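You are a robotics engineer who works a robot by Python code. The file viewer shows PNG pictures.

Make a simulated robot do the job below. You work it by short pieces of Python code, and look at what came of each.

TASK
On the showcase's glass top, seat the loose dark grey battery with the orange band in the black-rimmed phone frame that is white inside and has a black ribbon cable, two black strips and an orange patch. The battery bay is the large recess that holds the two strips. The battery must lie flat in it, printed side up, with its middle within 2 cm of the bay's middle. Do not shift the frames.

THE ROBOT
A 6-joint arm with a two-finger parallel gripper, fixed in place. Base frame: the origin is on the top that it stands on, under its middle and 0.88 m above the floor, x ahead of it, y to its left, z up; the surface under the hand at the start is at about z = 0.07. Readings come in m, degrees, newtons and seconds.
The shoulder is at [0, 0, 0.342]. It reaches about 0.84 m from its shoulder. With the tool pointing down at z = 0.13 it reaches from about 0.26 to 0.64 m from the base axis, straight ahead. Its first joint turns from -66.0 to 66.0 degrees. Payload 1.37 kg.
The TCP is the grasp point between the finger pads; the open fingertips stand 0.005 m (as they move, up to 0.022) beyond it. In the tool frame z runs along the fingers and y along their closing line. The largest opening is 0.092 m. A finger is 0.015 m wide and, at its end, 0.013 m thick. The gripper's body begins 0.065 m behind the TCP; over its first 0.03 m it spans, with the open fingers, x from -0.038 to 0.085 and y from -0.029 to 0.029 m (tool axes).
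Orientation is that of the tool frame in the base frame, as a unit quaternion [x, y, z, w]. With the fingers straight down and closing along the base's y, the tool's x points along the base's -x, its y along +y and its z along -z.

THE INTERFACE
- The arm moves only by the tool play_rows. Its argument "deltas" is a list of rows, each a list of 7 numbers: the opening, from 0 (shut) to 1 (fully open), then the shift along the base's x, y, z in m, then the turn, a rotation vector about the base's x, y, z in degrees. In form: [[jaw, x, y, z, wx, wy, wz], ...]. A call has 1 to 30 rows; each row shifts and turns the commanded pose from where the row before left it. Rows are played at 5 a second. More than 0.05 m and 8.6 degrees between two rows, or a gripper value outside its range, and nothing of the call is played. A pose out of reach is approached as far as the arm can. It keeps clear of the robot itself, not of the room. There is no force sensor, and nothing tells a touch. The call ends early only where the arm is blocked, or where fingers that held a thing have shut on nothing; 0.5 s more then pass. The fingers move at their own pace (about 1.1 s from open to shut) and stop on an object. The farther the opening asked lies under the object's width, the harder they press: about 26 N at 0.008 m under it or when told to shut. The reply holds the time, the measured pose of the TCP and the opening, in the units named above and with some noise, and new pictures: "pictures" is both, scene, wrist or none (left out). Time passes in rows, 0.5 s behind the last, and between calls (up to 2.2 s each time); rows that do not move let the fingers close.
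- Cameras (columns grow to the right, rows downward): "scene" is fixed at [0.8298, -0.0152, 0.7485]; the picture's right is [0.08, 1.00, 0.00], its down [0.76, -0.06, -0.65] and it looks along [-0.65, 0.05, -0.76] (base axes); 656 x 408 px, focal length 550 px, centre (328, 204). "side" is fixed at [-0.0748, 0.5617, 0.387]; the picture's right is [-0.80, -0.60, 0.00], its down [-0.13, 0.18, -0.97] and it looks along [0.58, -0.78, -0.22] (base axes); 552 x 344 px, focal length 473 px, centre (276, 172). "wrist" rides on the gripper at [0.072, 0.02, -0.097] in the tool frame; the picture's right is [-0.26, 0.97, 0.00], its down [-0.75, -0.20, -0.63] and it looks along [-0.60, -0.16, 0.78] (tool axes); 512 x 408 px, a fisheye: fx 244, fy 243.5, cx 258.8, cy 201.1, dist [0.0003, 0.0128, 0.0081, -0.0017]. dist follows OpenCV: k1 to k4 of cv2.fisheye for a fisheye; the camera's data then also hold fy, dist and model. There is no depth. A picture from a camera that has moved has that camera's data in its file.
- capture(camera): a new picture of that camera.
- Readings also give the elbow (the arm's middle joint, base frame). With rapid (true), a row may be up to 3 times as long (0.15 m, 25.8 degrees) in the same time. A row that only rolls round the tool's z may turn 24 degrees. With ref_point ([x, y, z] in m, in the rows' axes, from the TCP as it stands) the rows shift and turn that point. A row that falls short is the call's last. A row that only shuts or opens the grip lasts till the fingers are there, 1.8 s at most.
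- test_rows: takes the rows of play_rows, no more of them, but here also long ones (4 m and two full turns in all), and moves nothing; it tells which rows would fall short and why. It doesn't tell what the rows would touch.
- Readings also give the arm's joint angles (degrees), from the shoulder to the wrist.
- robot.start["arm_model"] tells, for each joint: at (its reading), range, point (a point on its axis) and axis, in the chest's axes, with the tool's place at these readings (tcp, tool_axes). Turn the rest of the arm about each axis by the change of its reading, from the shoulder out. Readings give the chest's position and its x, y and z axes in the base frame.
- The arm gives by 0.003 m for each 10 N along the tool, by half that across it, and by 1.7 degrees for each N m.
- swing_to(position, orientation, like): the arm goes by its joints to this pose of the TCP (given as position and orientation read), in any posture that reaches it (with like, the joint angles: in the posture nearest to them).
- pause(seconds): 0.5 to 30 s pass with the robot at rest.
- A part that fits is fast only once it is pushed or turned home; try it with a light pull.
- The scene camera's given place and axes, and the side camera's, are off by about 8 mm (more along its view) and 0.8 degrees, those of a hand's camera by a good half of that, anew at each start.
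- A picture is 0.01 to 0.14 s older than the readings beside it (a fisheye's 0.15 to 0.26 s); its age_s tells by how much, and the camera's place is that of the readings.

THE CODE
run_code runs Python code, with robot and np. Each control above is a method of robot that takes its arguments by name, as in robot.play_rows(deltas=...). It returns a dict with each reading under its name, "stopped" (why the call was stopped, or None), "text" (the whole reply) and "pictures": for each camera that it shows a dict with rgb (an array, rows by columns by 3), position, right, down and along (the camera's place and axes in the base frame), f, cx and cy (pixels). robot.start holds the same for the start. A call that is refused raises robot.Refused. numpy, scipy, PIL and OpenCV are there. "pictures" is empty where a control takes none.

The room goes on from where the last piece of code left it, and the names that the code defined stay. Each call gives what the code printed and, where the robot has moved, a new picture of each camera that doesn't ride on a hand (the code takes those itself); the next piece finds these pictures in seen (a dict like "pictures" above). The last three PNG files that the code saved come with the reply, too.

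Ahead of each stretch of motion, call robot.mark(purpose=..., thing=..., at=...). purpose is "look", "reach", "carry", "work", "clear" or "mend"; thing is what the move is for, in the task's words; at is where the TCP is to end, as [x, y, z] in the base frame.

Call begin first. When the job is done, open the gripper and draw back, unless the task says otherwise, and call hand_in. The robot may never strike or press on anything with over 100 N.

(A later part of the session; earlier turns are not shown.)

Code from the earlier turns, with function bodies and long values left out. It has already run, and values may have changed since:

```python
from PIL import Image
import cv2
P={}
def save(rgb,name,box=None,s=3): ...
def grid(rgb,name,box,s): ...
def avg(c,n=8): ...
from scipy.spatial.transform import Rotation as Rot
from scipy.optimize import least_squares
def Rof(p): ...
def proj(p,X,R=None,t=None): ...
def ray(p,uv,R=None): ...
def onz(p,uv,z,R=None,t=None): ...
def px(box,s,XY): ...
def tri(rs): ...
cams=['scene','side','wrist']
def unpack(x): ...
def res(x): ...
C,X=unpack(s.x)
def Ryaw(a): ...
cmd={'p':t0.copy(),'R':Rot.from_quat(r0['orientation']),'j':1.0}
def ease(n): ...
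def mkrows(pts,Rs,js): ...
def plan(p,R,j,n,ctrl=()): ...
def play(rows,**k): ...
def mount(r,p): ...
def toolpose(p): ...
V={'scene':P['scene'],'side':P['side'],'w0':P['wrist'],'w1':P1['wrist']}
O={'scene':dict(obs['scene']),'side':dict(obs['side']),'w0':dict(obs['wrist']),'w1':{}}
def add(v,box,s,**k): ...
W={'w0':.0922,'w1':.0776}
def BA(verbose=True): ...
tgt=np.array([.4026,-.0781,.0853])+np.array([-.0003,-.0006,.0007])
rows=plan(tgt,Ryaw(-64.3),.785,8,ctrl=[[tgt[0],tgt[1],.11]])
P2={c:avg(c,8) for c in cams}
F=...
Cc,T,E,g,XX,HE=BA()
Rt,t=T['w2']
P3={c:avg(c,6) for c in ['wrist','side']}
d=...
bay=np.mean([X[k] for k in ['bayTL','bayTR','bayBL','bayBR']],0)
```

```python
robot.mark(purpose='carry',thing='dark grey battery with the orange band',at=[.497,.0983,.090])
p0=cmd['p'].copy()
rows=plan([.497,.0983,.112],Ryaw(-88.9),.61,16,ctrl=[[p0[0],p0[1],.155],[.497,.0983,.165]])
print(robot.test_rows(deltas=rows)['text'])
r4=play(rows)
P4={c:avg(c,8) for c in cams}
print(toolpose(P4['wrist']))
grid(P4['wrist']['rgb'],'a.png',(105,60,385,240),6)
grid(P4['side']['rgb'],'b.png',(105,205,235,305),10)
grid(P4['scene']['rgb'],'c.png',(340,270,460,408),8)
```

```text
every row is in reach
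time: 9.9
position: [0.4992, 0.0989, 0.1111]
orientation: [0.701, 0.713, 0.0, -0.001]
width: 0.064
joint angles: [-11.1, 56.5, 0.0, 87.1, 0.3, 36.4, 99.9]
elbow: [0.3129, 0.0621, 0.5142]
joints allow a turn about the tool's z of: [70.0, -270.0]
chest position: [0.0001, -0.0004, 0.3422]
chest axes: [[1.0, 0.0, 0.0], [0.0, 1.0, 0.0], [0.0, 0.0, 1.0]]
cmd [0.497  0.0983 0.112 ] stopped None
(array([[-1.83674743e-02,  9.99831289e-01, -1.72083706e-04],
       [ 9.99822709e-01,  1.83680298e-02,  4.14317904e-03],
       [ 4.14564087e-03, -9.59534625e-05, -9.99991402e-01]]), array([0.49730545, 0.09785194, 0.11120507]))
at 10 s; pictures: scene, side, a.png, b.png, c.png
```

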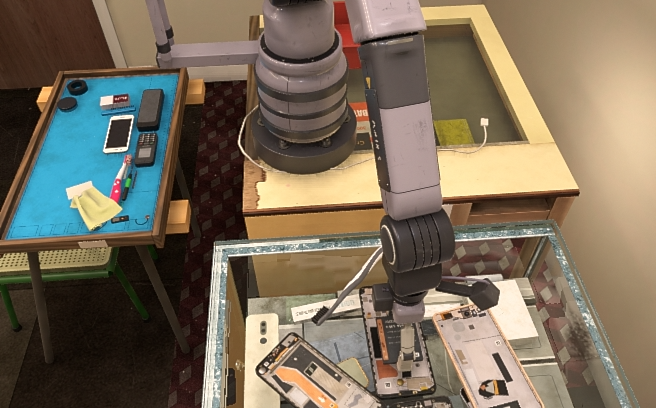

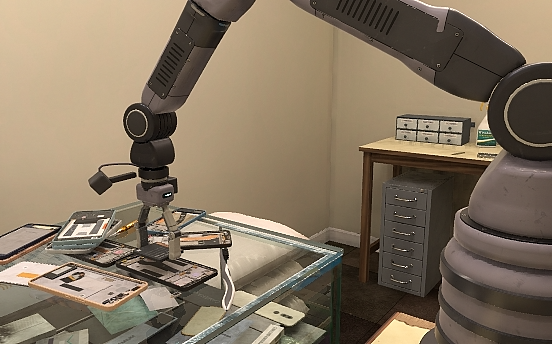

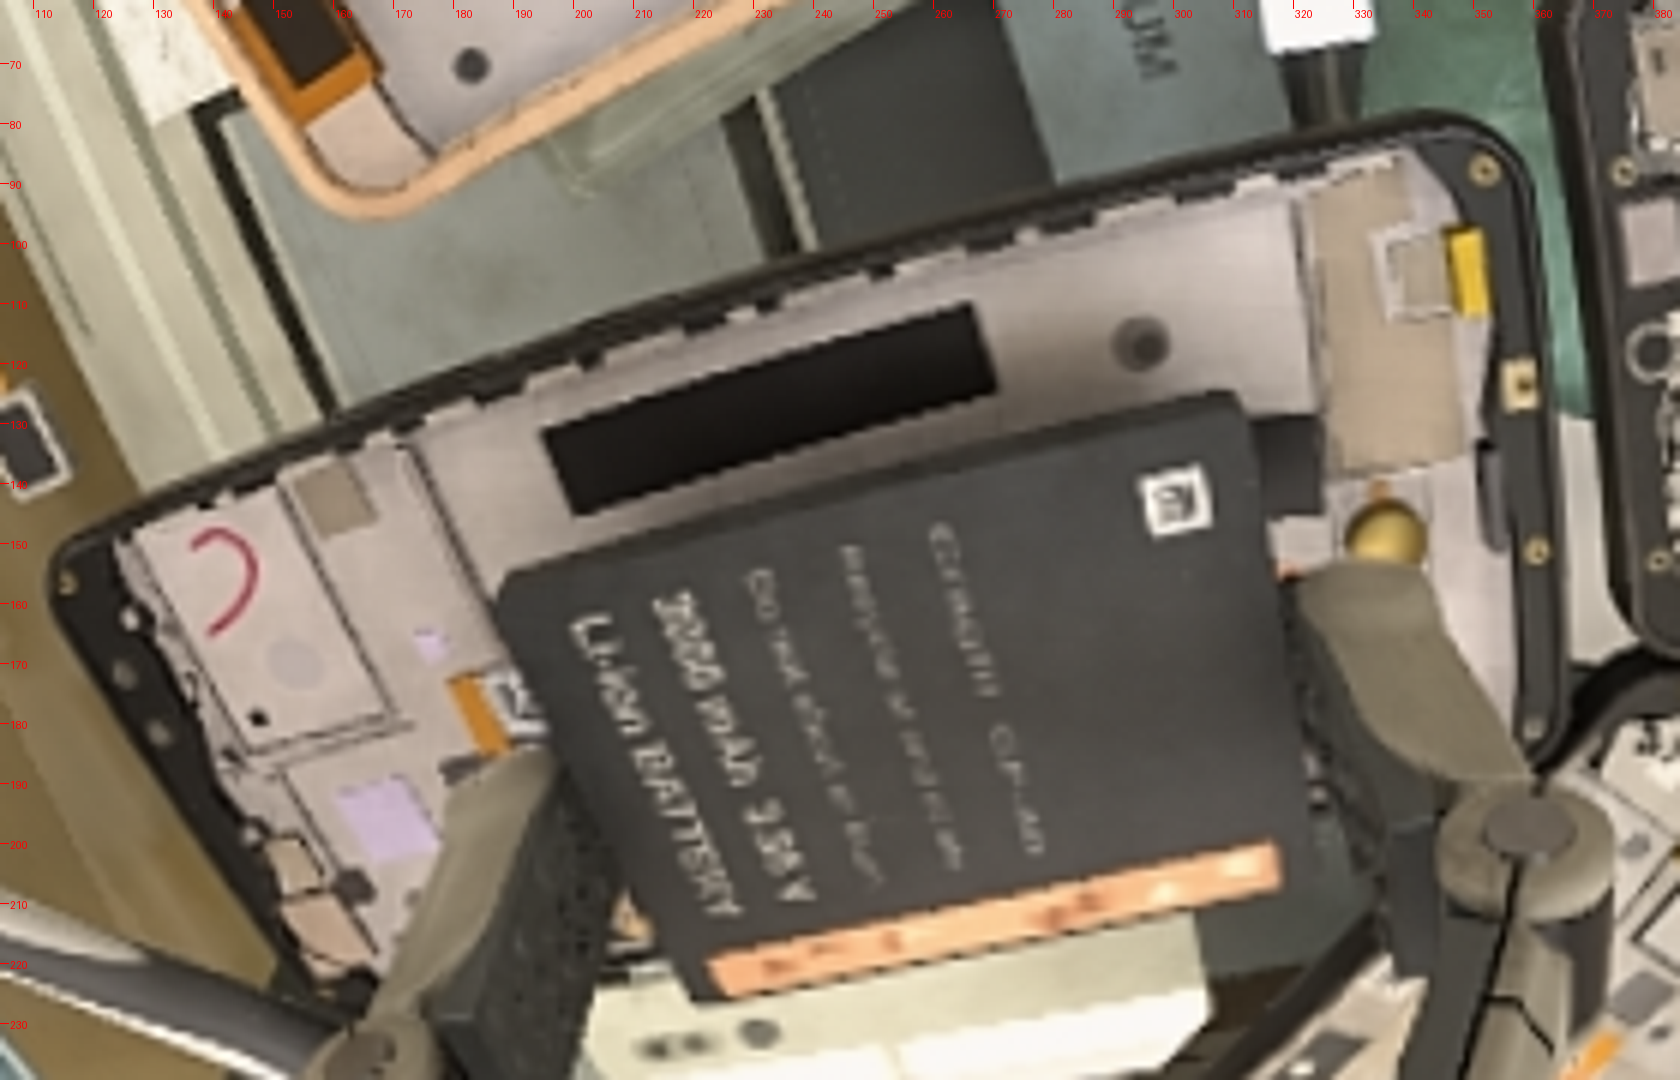

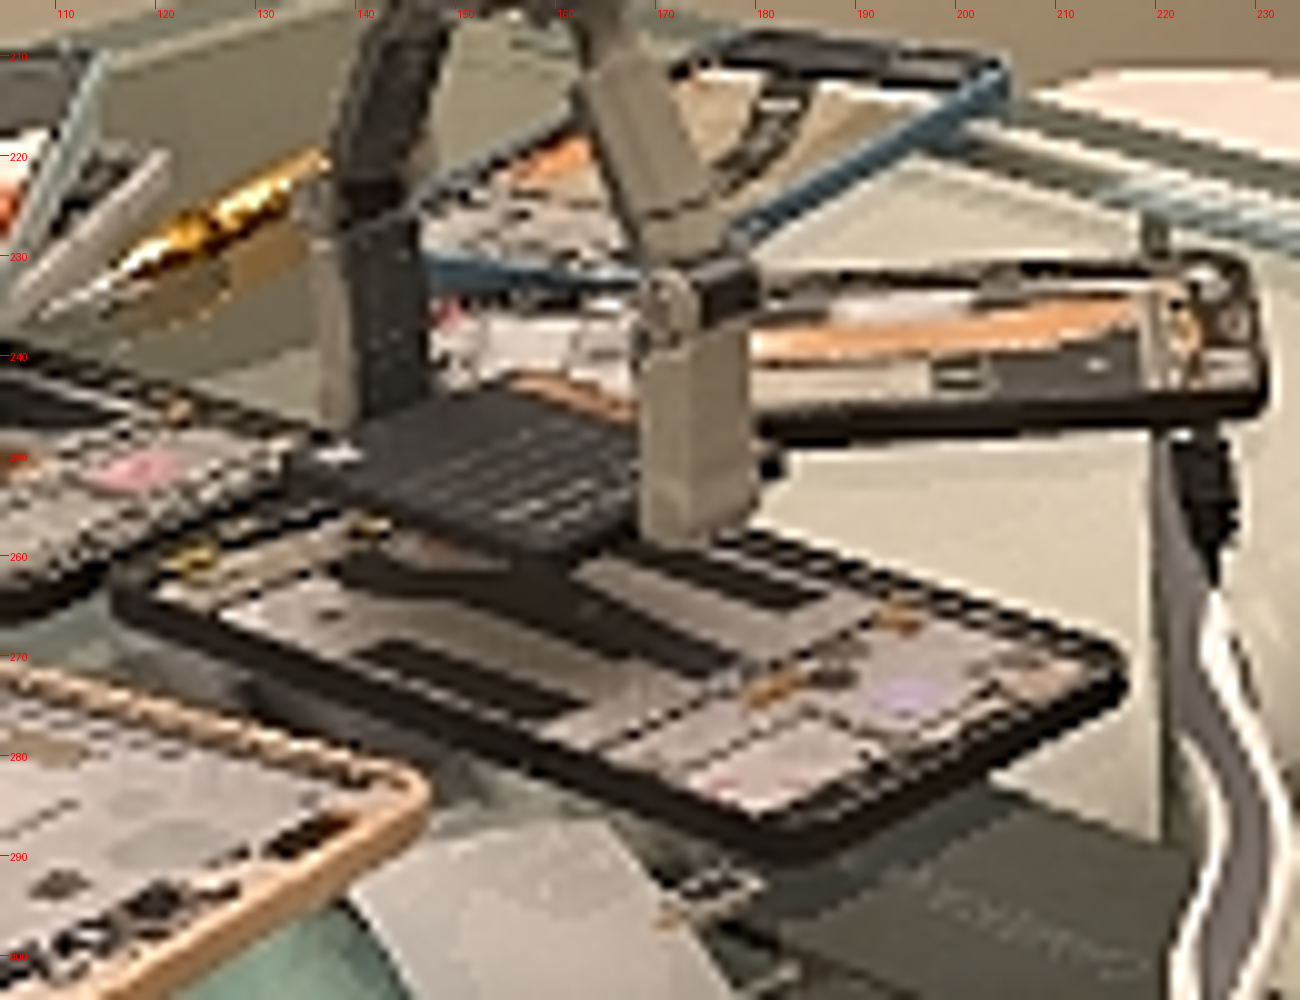

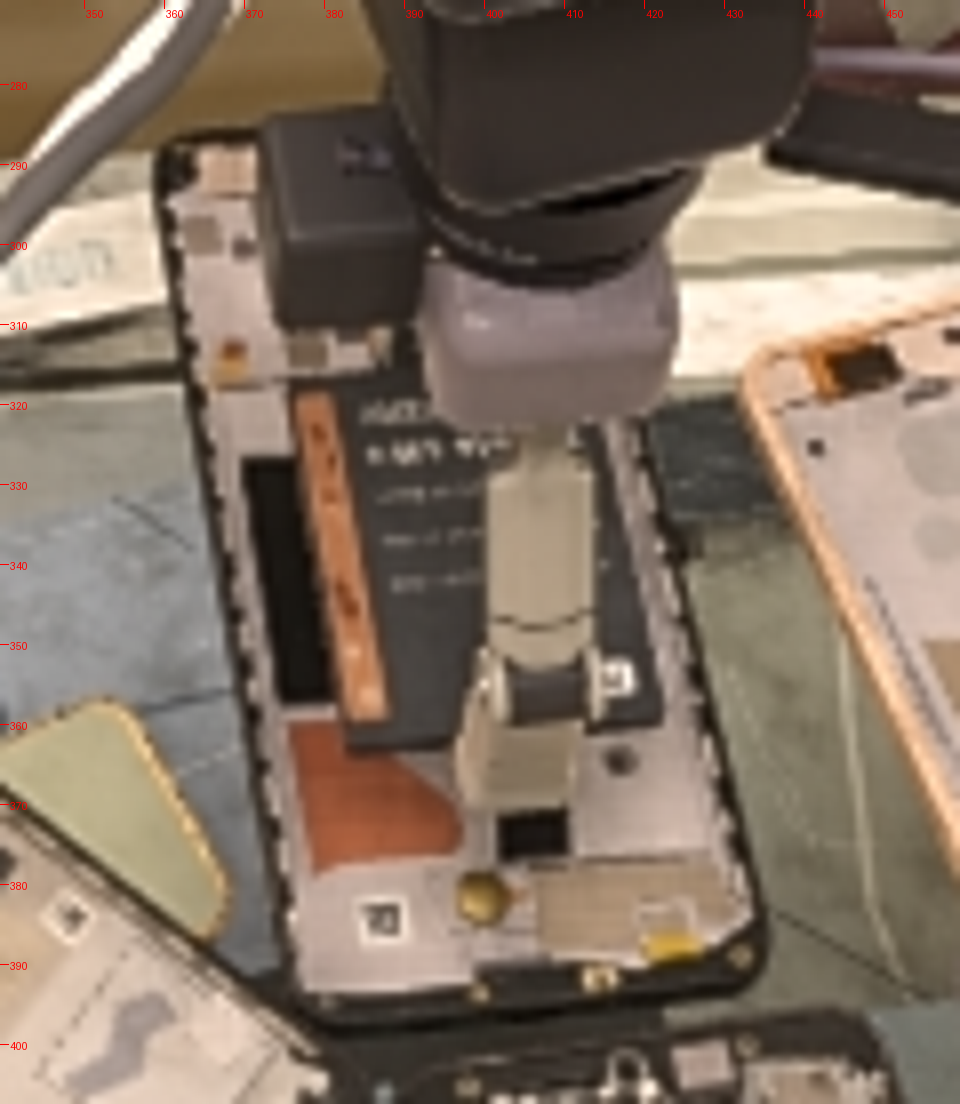

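```python
V['w4']=P4['wrist']; W['w4']=.064
add('w4',(105,60),6,pur=(388,820),gold=(1386,540),screw=(1141,344),yel=(1468,272),q1=(541,431),q2=(972,302),q3=(998,388),q4=(577,518),chip=(22,445),k1=(1485,170),k2=(1537,551),k3=(67,583),k4=(1520,384),dot=(258,717),tan=(333,497),con=(478,716))
add('scene',(225,260),7,q4=(1275,450),q1=(1322,446),q2=(1371,657),q3=(1324,662),k3=(1283,175),dot=(1169,243),tan=(1299,331),con=(1155,365))
add('scene',(340,270),8,k1=(739,957),k2=(479,993),k4=(600,980))
add('w0',(180,95),8,q4=(1292,402),q1=(1335,396),q2=(1351,575),q3=(1314,580),dot=(1200,203),tan=(1322,283),con=(1187,335),k3=(1322,121))
add('side',(105,225),8,q2=(280,366),q3=(313,351),q4=(474,402),q1=(441,418),con=(618,393))
# held battery
add('w4',(105,60),6,hq=(1175,501),hb1=(716,978),hb2=(1277,863))
add('scene',(340,270),8,hq=(617,677),hb1=(312,393),hb2=(371,720))
add('side',(105,205),10,hq=(337,454))
Cc,T,E,g,XX,HE=BA(False)
Rt,t=T['w4']; print(t,T['w2'][1],E)
for n in ['bq','b1','b2','hq','hb1','hb2','q1','q2','q3','q4','sl','sr','screw','pur','dot','tan','con','gold','yel','fq','k1','k2','k3','k4','chip']: print(n,XX[n].round(4),(Rt.T@(XX[n]-t)).round(4))
for n,XY in [('ribA0',(410,447)),('ribA1',(497,620)),('ribB0',(1290,205)),('ribB1',(1322,500)),('rim0',(470,420)),('rim1',(1270,200))]:
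    Y=onz(V['w4'],px((105,60),6,XY),.072,*Cc['w4']); print(n,Y.round(4),(Rt.T@(Y-t)).round(4))
for a,b in [('q1','q2'),('q4','q3'),('hb1','hb2'),('k3','k1')]:
    d=XX[b]-XX[a]; print(a,b,np.degrees(np.arctan2(d[1],d[0])).round(1))
def ortho(p,Cp,z,x0,x1,y0,y1,res=.00015):
    xs=np.arange(x0,x1,res); ys=np.arange(y1,y0,-res); G=np.stack([*np.meshgrid(xs,ys),np.full((len(ys),len(xs)),z)],-1)
    uv=proj(p,G.reshape(-1,3),*Cp).reshape(len(ys),len(xs),2).astype(np.float32)
    return cv2.remap(p['rgb'],uv[...,0],uv[...,1],cv2.INTER_CUBIC)
Image.fromarray(np.vstack([ortho(V[v],Cc[v],.0712,.395,.575,.055,.145) for v in ['w4','scene']])).save('a.png')
```

```text
[0.4974006  0.0979799  0.11135565] [ 0.40238807 -0.07880464  0.08518457] {'w0': np.float64(0.004923479691575205), 'w1': np.float64(0.01166130168802819), 'w2': np.float64(0.014153824576427752), 'w4': np.float64(0.012)}
bq [ 0.416  -0.0523  0.0719] [-0.1489 -0.0842  0.0389]
b1 [ 0.3852 -0.1106  0.0715] [-0.2066 -0.116   0.039 ]
b2 [ 0.4357 -0.086   0.0718] [-0.183  -0.0651  0.0388]
hq [0.5222 0.1169 0.099 ] [0.0184 0.0251 0.0124]
hb1 [0.4699 0.0769 0.099 ] [-0.0206 -0.0279  0.0123]
hb2 [0.5259 0.0779 0.099 ] [-0.0206  0.0282  0.0123]
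q1 [0.4652 0.1267 0.0716] [ 0.0292 -0.0316  0.0399]
q2 [0.5091 0.128  0.0713] [0.0296 0.0122 0.0402]
q3 [0.5094 0.119  0.0712] [0.0207 0.0124 0.0402]
q4 [0.4653 0.117  0.0717] [ 0.0194 -0.0317  0.0398]
sl [0.4877 0.072  0.0709] [-0.0259 -0.0102  0.0403]
sr [0.4871 0.1224 0.071 ] [ 0.0244 -0.0098  0.0404]
screw [0.5236 0.1205 0.0717] [0.0219 0.0267 0.0397]
pur [0.4277 0.0869 0.0718] [-0.01   -0.0698  0.0396]
dot [0.4182 0.1044 0.0711] [ 0.0077 -0.079   0.0404]
tan [0.4404 0.1268 0.0708] [ 0.0297 -0.0565  0.0407]
con [0.4453 0.0975 0.0718] [ 0.0003 -0.0521  0.0396]
gold [0.5447 0.0949 0.0727] [-0.0041  0.0473  0.0386]
yel [0.5554 0.1227 0.0741] [0.0235 0.0585 0.0373]
fq [0.5464 0.079  0.0713] [-0.02    0.0487  0.0399]
k1 [0.5581 0.1324 0.0742] [0.0331 0.0613 0.0372]
k2 [0.5605 0.0915 0.0746] [-0.0078  0.063   0.0367]
k3 [0.4057 0.1292 0.074 ] [ 0.0327 -0.0911  0.0376]
k4 [0.5598 0.1103 0.0741] [0.011  0.0626 0.0373]
chip [0.4064 0.1452 0.0703] [ 0.0487 -0.0901  0.0413]
ribA0 [0.4516 0.1296 0.072 ] [ 0.0323 -0.0451  0.0395]
ribA1 [0.4525 0.1083 0.072 ] [ 0.011  -0.0447  0.0394]
ribB0 [0.5397 0.1314 0.072 ] [0.0324 0.0429 0.0395]
ribB1 [0.5386 0.1005 0.072 ] [0.0016 0.0412 0.0393]
rim0 [0.4589 0.1304 0.072 ] [ 0.0329 -0.0379  0.0395]
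rim1 [0.5379 0.1322 0.072 ] [0.0333 0.0412 0.0395]
q1 q2 1.6
q4 q3 2.7
hb1 hb2 1.0
k3 k1 1.2
at 10 s; pictures: a.png
```

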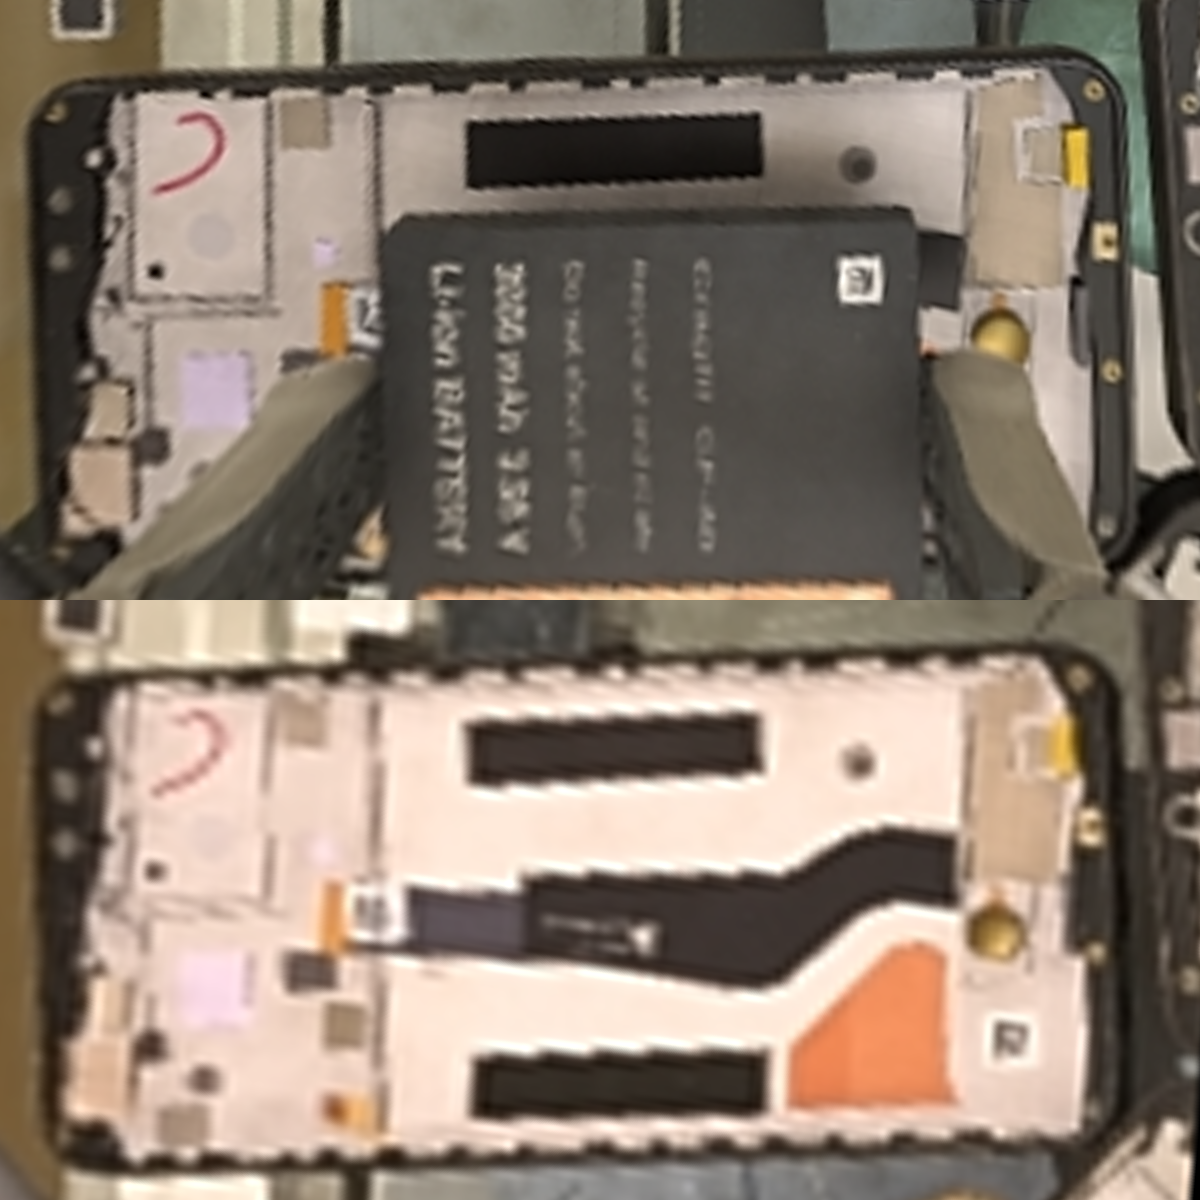

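```python
from scipy.ndimage import map_coordinates, gaussian_filter
Rh,th_=HE
gx,gy=np.meshgrid(np.arange(-.0235,.022,.0004),np.arange(-.030,.0285,.0004))
G=np.c_[gx.ravel(),gy.ravel(),np.full(gx.size,T['w2'][1][2]-.0717)]
def samp(p,Y,sg):
    uv=proj(p,Y,Rh,th_); I=p['rgb'].astype(float).mean(2); I=gaussian_filter(I,sg)-gaussian_filter(I,4)
    return map_coordinates(I,[uv[:,1],uv[:,0]],order=1)
for nm,p in [('grip',P3['wrist']),('now',P4['wrist'])]:
    x=np.array([0,.001,0,0,0,0.])
    for sg in (1.5,.8):
        ref=samp(P2['wrist'],G,sg); c0=G.mean(0)
        s=least_squares(lambda x: samp(p,Rot.from_rotvec(x[3:]).apply(G-c0)+c0+x[:3],sg)-ref,x,x_scale=[.001]*3+[.02]*3,diff_step=None,loss='soft_l1',f_scale=5); x=s.x
    print(nm,(x[:3]*1000).round(2),np.degrees(x[3:]).round(2))
im=np.vstack([cv2.resize(p['rgb'][232:262,240:305],None,fx=14,fy=14,interpolation=cv2.INTER_CUBIC) for p in [P2['side'],P3['side'],P4['side']]])
Image.fromarray(im).save('a.png')
```

```text
grip [ 0.89  1.34 -1.86] [ 0.16 -0.04  0.2 ]
now [ 0.94  1.37 -1.87] [-0.08  0.37  0.09]
at 10 s; pictures: a.png
```

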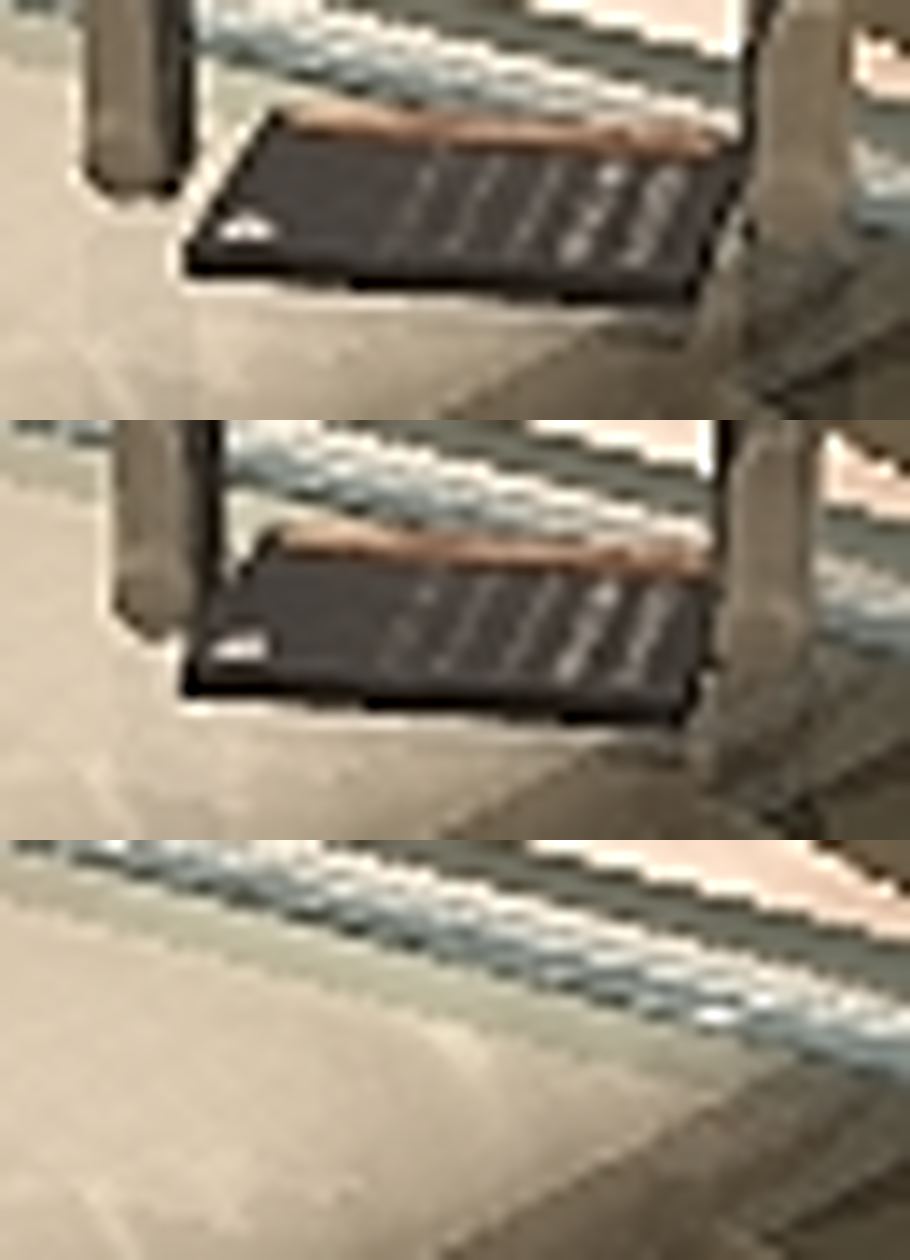

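```python
P5={c:avg(c,8) for c in cams}
print(toolpose(P5['wrist']))
for c,box in [('wrist',(105,60,385,240)),('side',(80,140,200,260)),('scene',(380,200,500,380))]:
    a=cv2.cvtColor(P4[c]['rgb'],cv2.COLOR_RGB2GRAY); b=cv2.cvtColor(P5[c]['rgb'],cv2.COLOR_RGB2GRAY)
    if c=='wrist': nn=list(O['w4']); pts=np.array([O['w4'][n] for n in nn],np.float32)
    else:
        m=np.zeros_like(a); m[box[1]:box[3],box[0]:box[2]]=255; pts=cv2.goodFeaturesToTrack(a,12,.05,10,mask=m).reshape(-1,2); nn=[tuple(p) for p in pts.astype(int).tolist()]
    q,st,_=cv2.calcOpticalFlowPyrLK(a,b,pts,None,winSize=(11,11),maxLevel=1)
    print(c,[(n,(d).round(2).tolist()) for n,d in zip(nn,(q-pts).astype(float))])
    if c=='wrist': w5={n:v.astype(float) for n,v in zip(nn,q)}
```

```text
(array([[-1.83674743e-02,  9.99831289e-01, -1.72083706e-04],
       [ 9.99822709e-01,  1.83680298e-02,  4.14317904e-03],
       [ 4.14564087e-03, -9.59534625e-05, -9.99991402e-01]]), array([0.49730545, 0.09785194, 0.11120507]))
wrist [('pur', [-2.55, -3.61]), ('gold', [-0.01, -0.02]), ('screw', [-0.08, 0.13]), ('yel', [0.04, -0.14]), ('q1', [0.12, -0.01]), ('q2', [-0.07, 0.08]), ('q3', [-0.11, 0.01]), ('q4', [0.13, -0.02]), ('chip', [0.01, 0.0]), ('k1', [0.02, 0.03]), ('k2', [-0.02, -0.04]), ('k3', [0.11, 0.05]), ('k4', [-0.01, 0.0]), ('dot', [-0.03, 0.07]), ('tan', [-0.01, -0.02]), ('con', [0.16, 0.13]), ('hq', [-0.01, -0.0]), ('hb1', [-0.09, -0.09]), ('hb2', [0.2, -0.02])]
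side [((183, 250), [0.0, 0.0]), ((180, 239), [-0.0, -0.0]), ((180, 213), [-0.01, 0.0]), ((127, 226), [-0.0, -0.0]), ((130, 162), [-0.0, 0.0]), ((165, 195), [-0.01, 0.0]), ((108, 218), [0.0, -0.0]), ((149, 239), [0.0, 0.0]), ((95, 224), [-0.0, -0.0]), ((133, 140), [0.0, 0.0]), ((135, 176), [-0.0, -0.0]), ((89, 233), [-0.0, 0.0])]
scene [((455, 240), [-0.0, -0.0]), ((434, 288), [0.01, 0.0]), ((461, 304), [0.0, 0.0]), ((485, 314), [0.0, -0.0]), ((492, 354), [0.01, 0.0]), ((471, 285), [0.0, 0.0]), ((381, 200), [-0.0, -0.0]), ((418, 355), [-0.0, 0.0]), ((474, 310), [-0.0, 0.0]), ((442, 326), [0.0, -0.0]), ((471, 203), [0.0, -0.0]), ((451, 316), [0.0, -0.0])]
at 10 s; pictures: none, as the robot has not moved
```

```python
for n in ['bq','hq','q1','q2','q3','q4','sl','sr','screw','con','gold']:
    Y,e=tri([(Cc[v][1],ray(V[v],O[v][n],Cc[v][0])) for v in ['scene','side']]); print(n,Y.round(4),np.round(e,4))
Rt,t=T['w4']
for sx in (1,-1):
  for yy in (-.0325,-.045):
    print(sx,yy,((proj(V['side'],t+Rt@np.array([sx*.0075,yy,.0165]),*Cc['side'])[0]-[105,205]+.5)*10).round())
```

```text
bq [ 0.4164 -0.0523  0.0722] [0. 0.]
hq [0.5225 0.1173 0.0988] [0.0002 0.0002]
q1 [0.4648 0.1259 0.0716] [0.0008 0.0008]
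q2 [0.509  0.1278 0.0713] [0.0001 0.0001]
q3 [0.5094 0.1192 0.0713] [0.0003 0.0003]
q4 [0.4651 0.1171 0.0715] [0.0005 0.0005]
sl [0.4875 0.0719 0.0709] [0.0007 0.0007]
sr [0.4872 0.1223 0.0712] [0.0006 0.0006]
screw [0.524  0.1205 0.0719] [0.0001 0.0001]
con [0.4454 0.0974 0.0716] [0.0002 0.0002]
gold [0.5451 0.0949 0.0731] [0.0003 0.0003]
1 -0.0325 [644. 536.]
1 -0.045 [700. 555.]
-1 -0.0325 [716. 505.]
-1 -0.045 [772. 523.]
at 10 s; pictures: none, as the robot has not moved
```

```python
robot.mark(purpose='carry',thing='dark grey battery with the orange band',at=[.496,.0976,.0888])
rows=plan([.4958,.0977,.0895],Ryaw(-88.7),.61,6)
r6=play(rows)
P6={c:avg(c,8) for c in cams}
print(toolpose(P6['wrist']))
grid(P6['wrist']['rgb'],'a.png',(105,70,385,250),6)
grid(P6['side']['rgb'],'b.png',(105,205,235,305),10)
grid(P6['scene']['rgb'],'c.png',(340,270,460,408),8)
```

```text
time: 11.4
position: [0.4961, 0.0979, 0.0893]
orientation: [0.701, 0.713, 0.0, -0.001]
width: 0.064
joint angles: [-11.2, 59.1, 0.0, 86.9, 0.2, 34.0, 100.0]
elbow: [0.3174, 0.0603, 0.4993]
joints allow a turn about the tool's z of: [70.0, -270.0]
chest position: [0.0001, -0.0004, 0.3422]
chest axes: [[1.0, 0.0, 0.0], [0.0, 1.0, 0.0], [0.0, 0.0, 1.0]]
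cmd [0.4958 0.0977 0.0895] stopped None
(array([[-2.00789797e-02,  9.99798211e-01, -6.10380249e-04],
       [ 9.99795003e-01,  2.00804985e-02,  2.59336183e-03],
       [ 2.60509526e-03, -5.58183063e-04, -9.99996451e-01]]), array([0.49588656, 0.09807017, 0.09032429]))
at 11 s; pictures: scene, side, a.png, b.png, c.png
```

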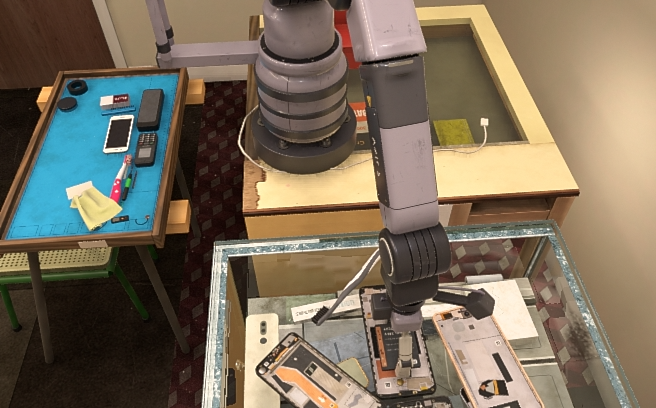

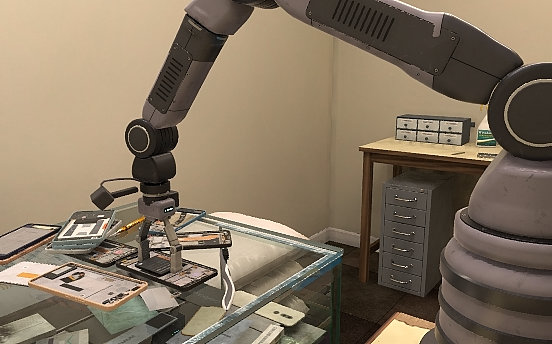

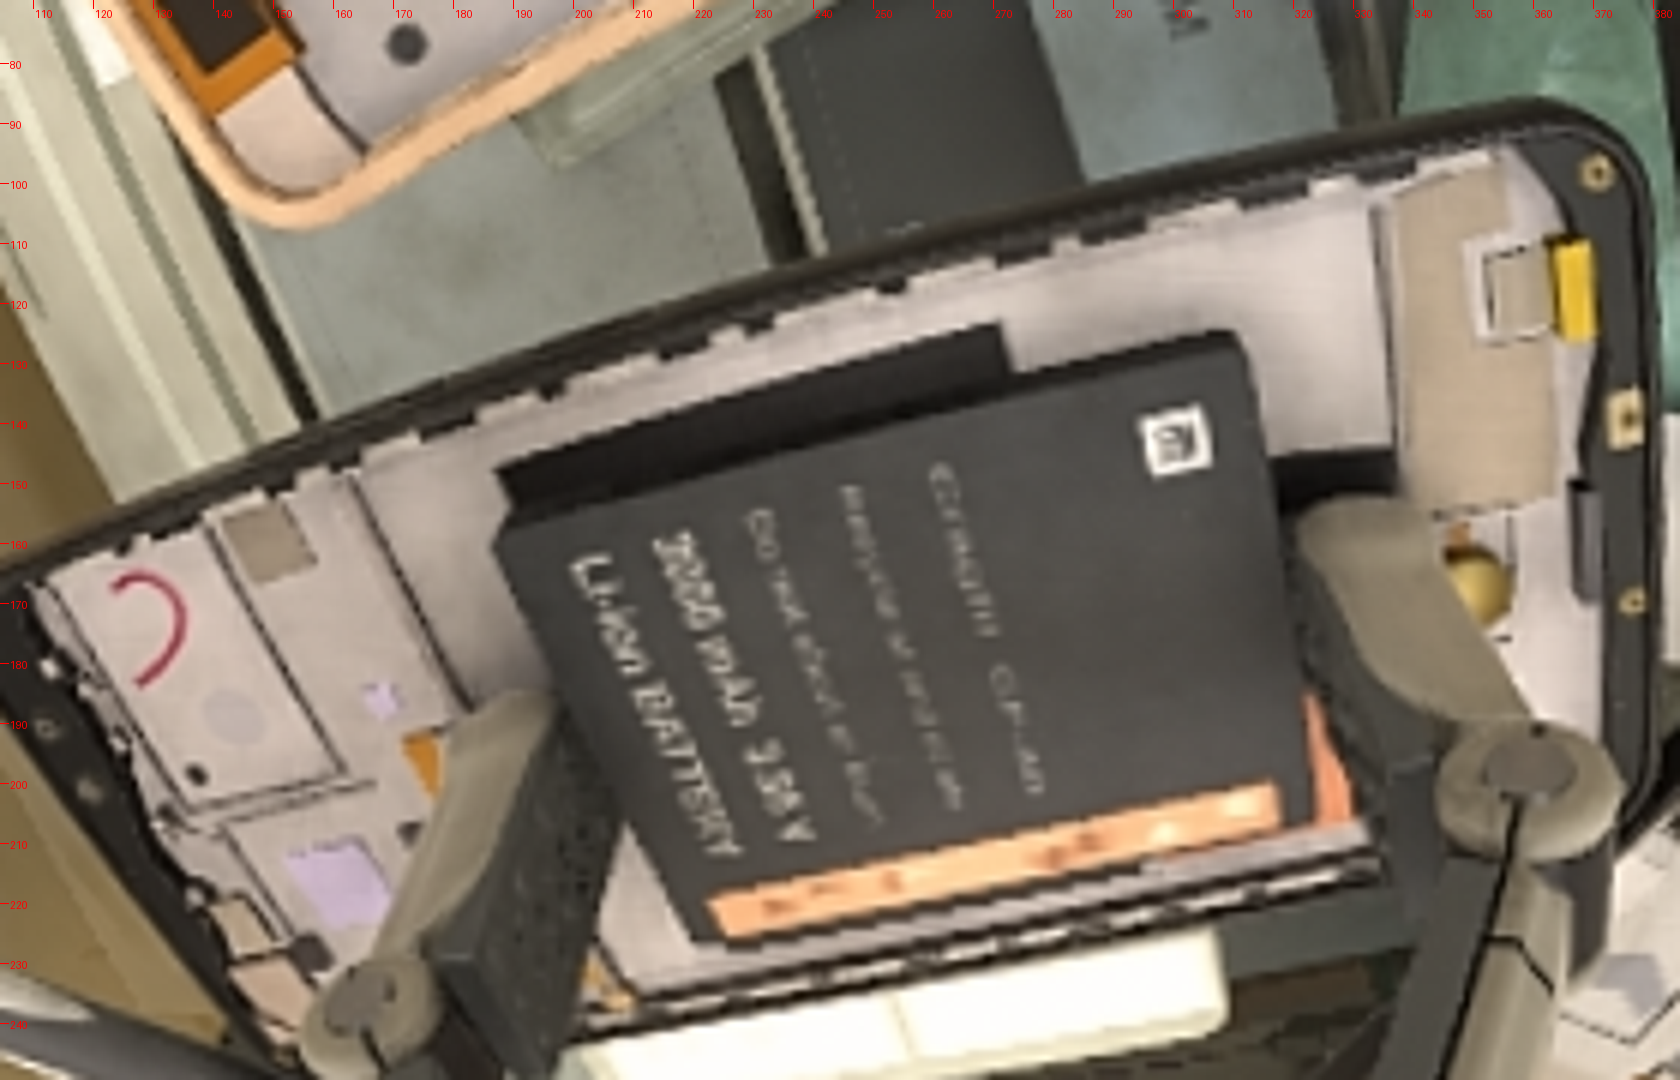

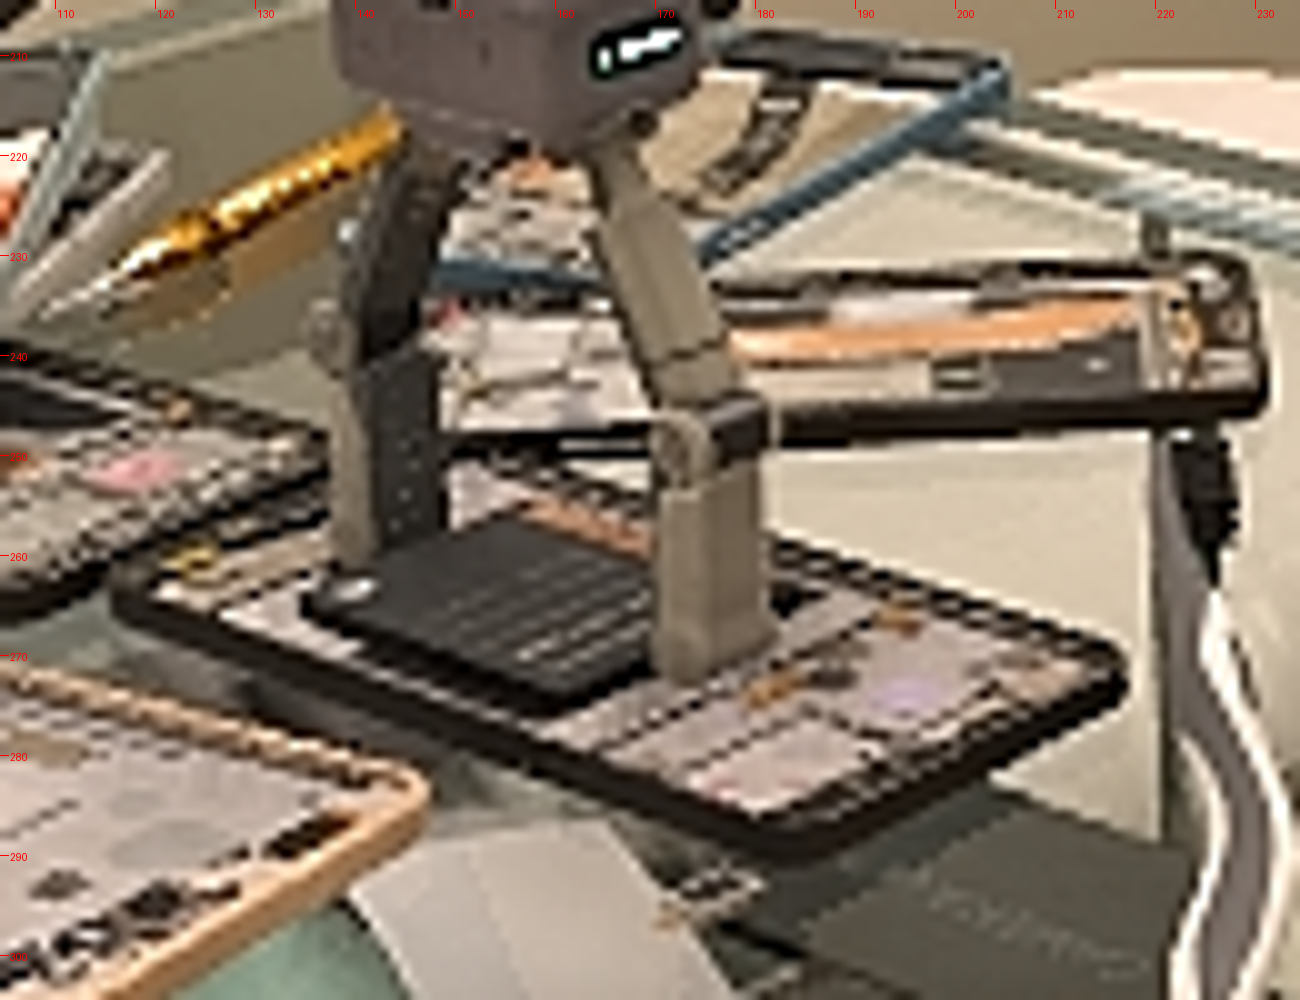

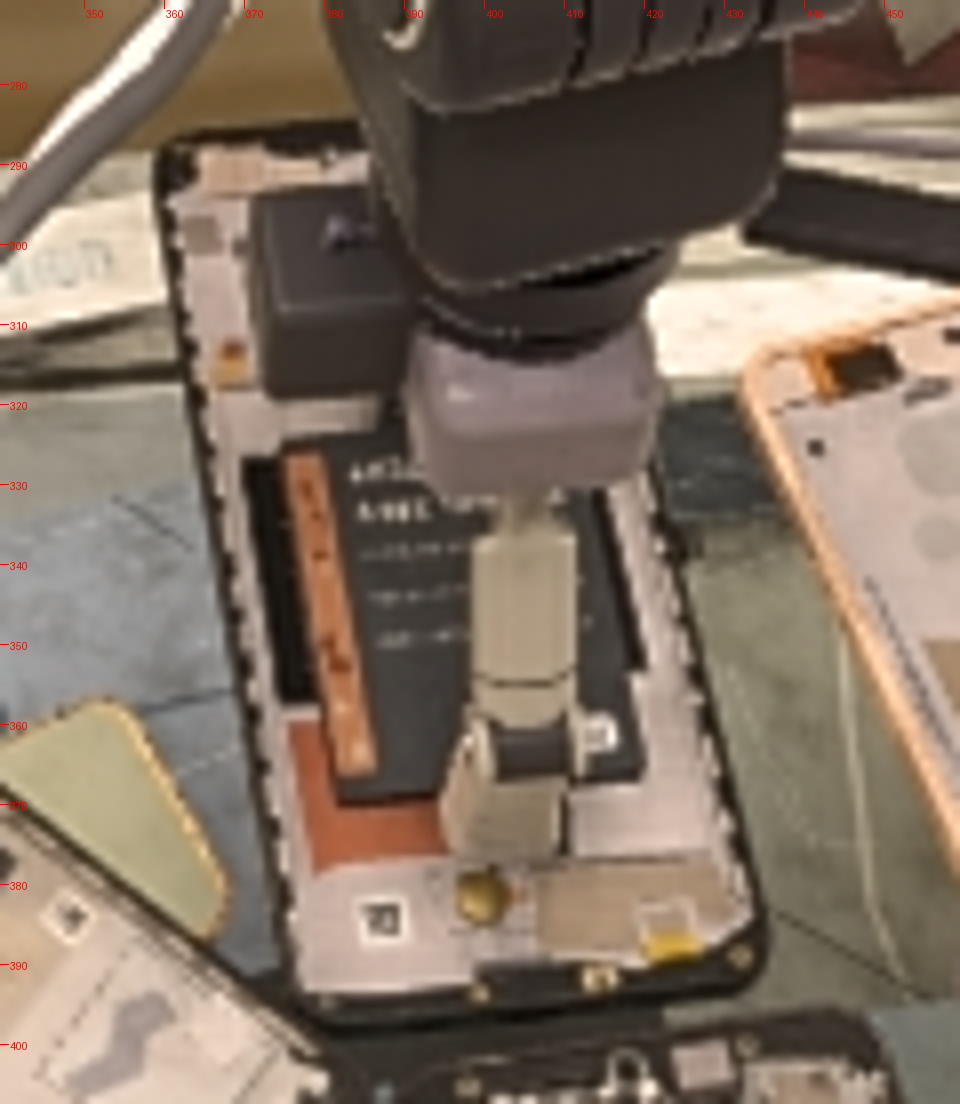

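```python
Y,e=tri([(Cc['scene'][1],ray(V['scene'],px((340,270),8,(597,733)),Cc['scene'][0])),(Cc['side'][1],ray(V['side'],px((105,205),10,(354,586)),Cc['side'][0]))]); print(Y,e)
o6=dict(pur=(340,881),yel=(1574,291),q1=(497,468),q2=(1001,321),k1=(1597,173),k2=(1633,601),k4=(1625,417),dot=(195,773),tan=(268,543))
Rt,t=toolpose(P6['wrist'])
def f(x):
    R=Rt@Rot.from_rotvec(x[3:]).as_matrix()
    return np.r_[np.concatenate([proj(P6['wrist'],XX[n],R@Rh,t+x[:3]+R@th_)[0]-px((105,70),6,v) for n,v in o6.items()])/.3,x[3:]/.002]
s=least_squares(f,np.zeros(6),x_scale=.001); print(t+s.x[:3],np.abs(s.fun).max())
```

```text
[0.52120311 0.11693331 0.07637862] [np.float64(0.00018103779499457171), np.float64(0.00018103779499459484)]
[0.49583625 0.09811311 0.08896089] 2.8123275985465552
at 11 s; pictures: none, as the robot has not moved
```

```python
robot.mark(purpose='clear',thing='dark grey battery with the orange band',at=[.47,.0977,.21])
p0=cmd['p'].copy(); cmd['j']=.76
rows=[[.76,0,0,0,0,0,0]]+plan([.47,.0977,.21],cmd['R'],1.0,9,ctrl=[[p0[0],p0[1],.16]])
r7=play(rows)
P7={c:avg(c,8) for c in cams}
grid(P7['wrist']['rgb'],'a.png',(150,20,350,160),8)
grid(P7['side']['rgb'],'b.png',(105,225,305,305),8)
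grid(P7['scene']['rgb'],'c.png',(225,260,445,408),7)
```

```text
time: 14.1
position: [0.4697, 0.0967, 0.21]
orientation: [0.701, 0.713, 0.002, 0.0]
width: 0.0896
joint angles: [-11.8, 42.2, 0.0, 94.2, 0.1, 43.4, 100.7]
elbow: [0.2579, 0.0519, 0.5857]
joints allow a turn about the tool's z of: [70.0, -270.0]
chest position: [0.0001, -0.0004, 0.3422]
chest axes: [[1.0, 0.0, 0.0], [0.0, 1.0, 0.0], [0.0, 0.0, 1.0]]
cmd [0.47   0.0977 0.21  ] stopped None
at 14 s; pictures: scene, side, a.png, b.png, c.png
```

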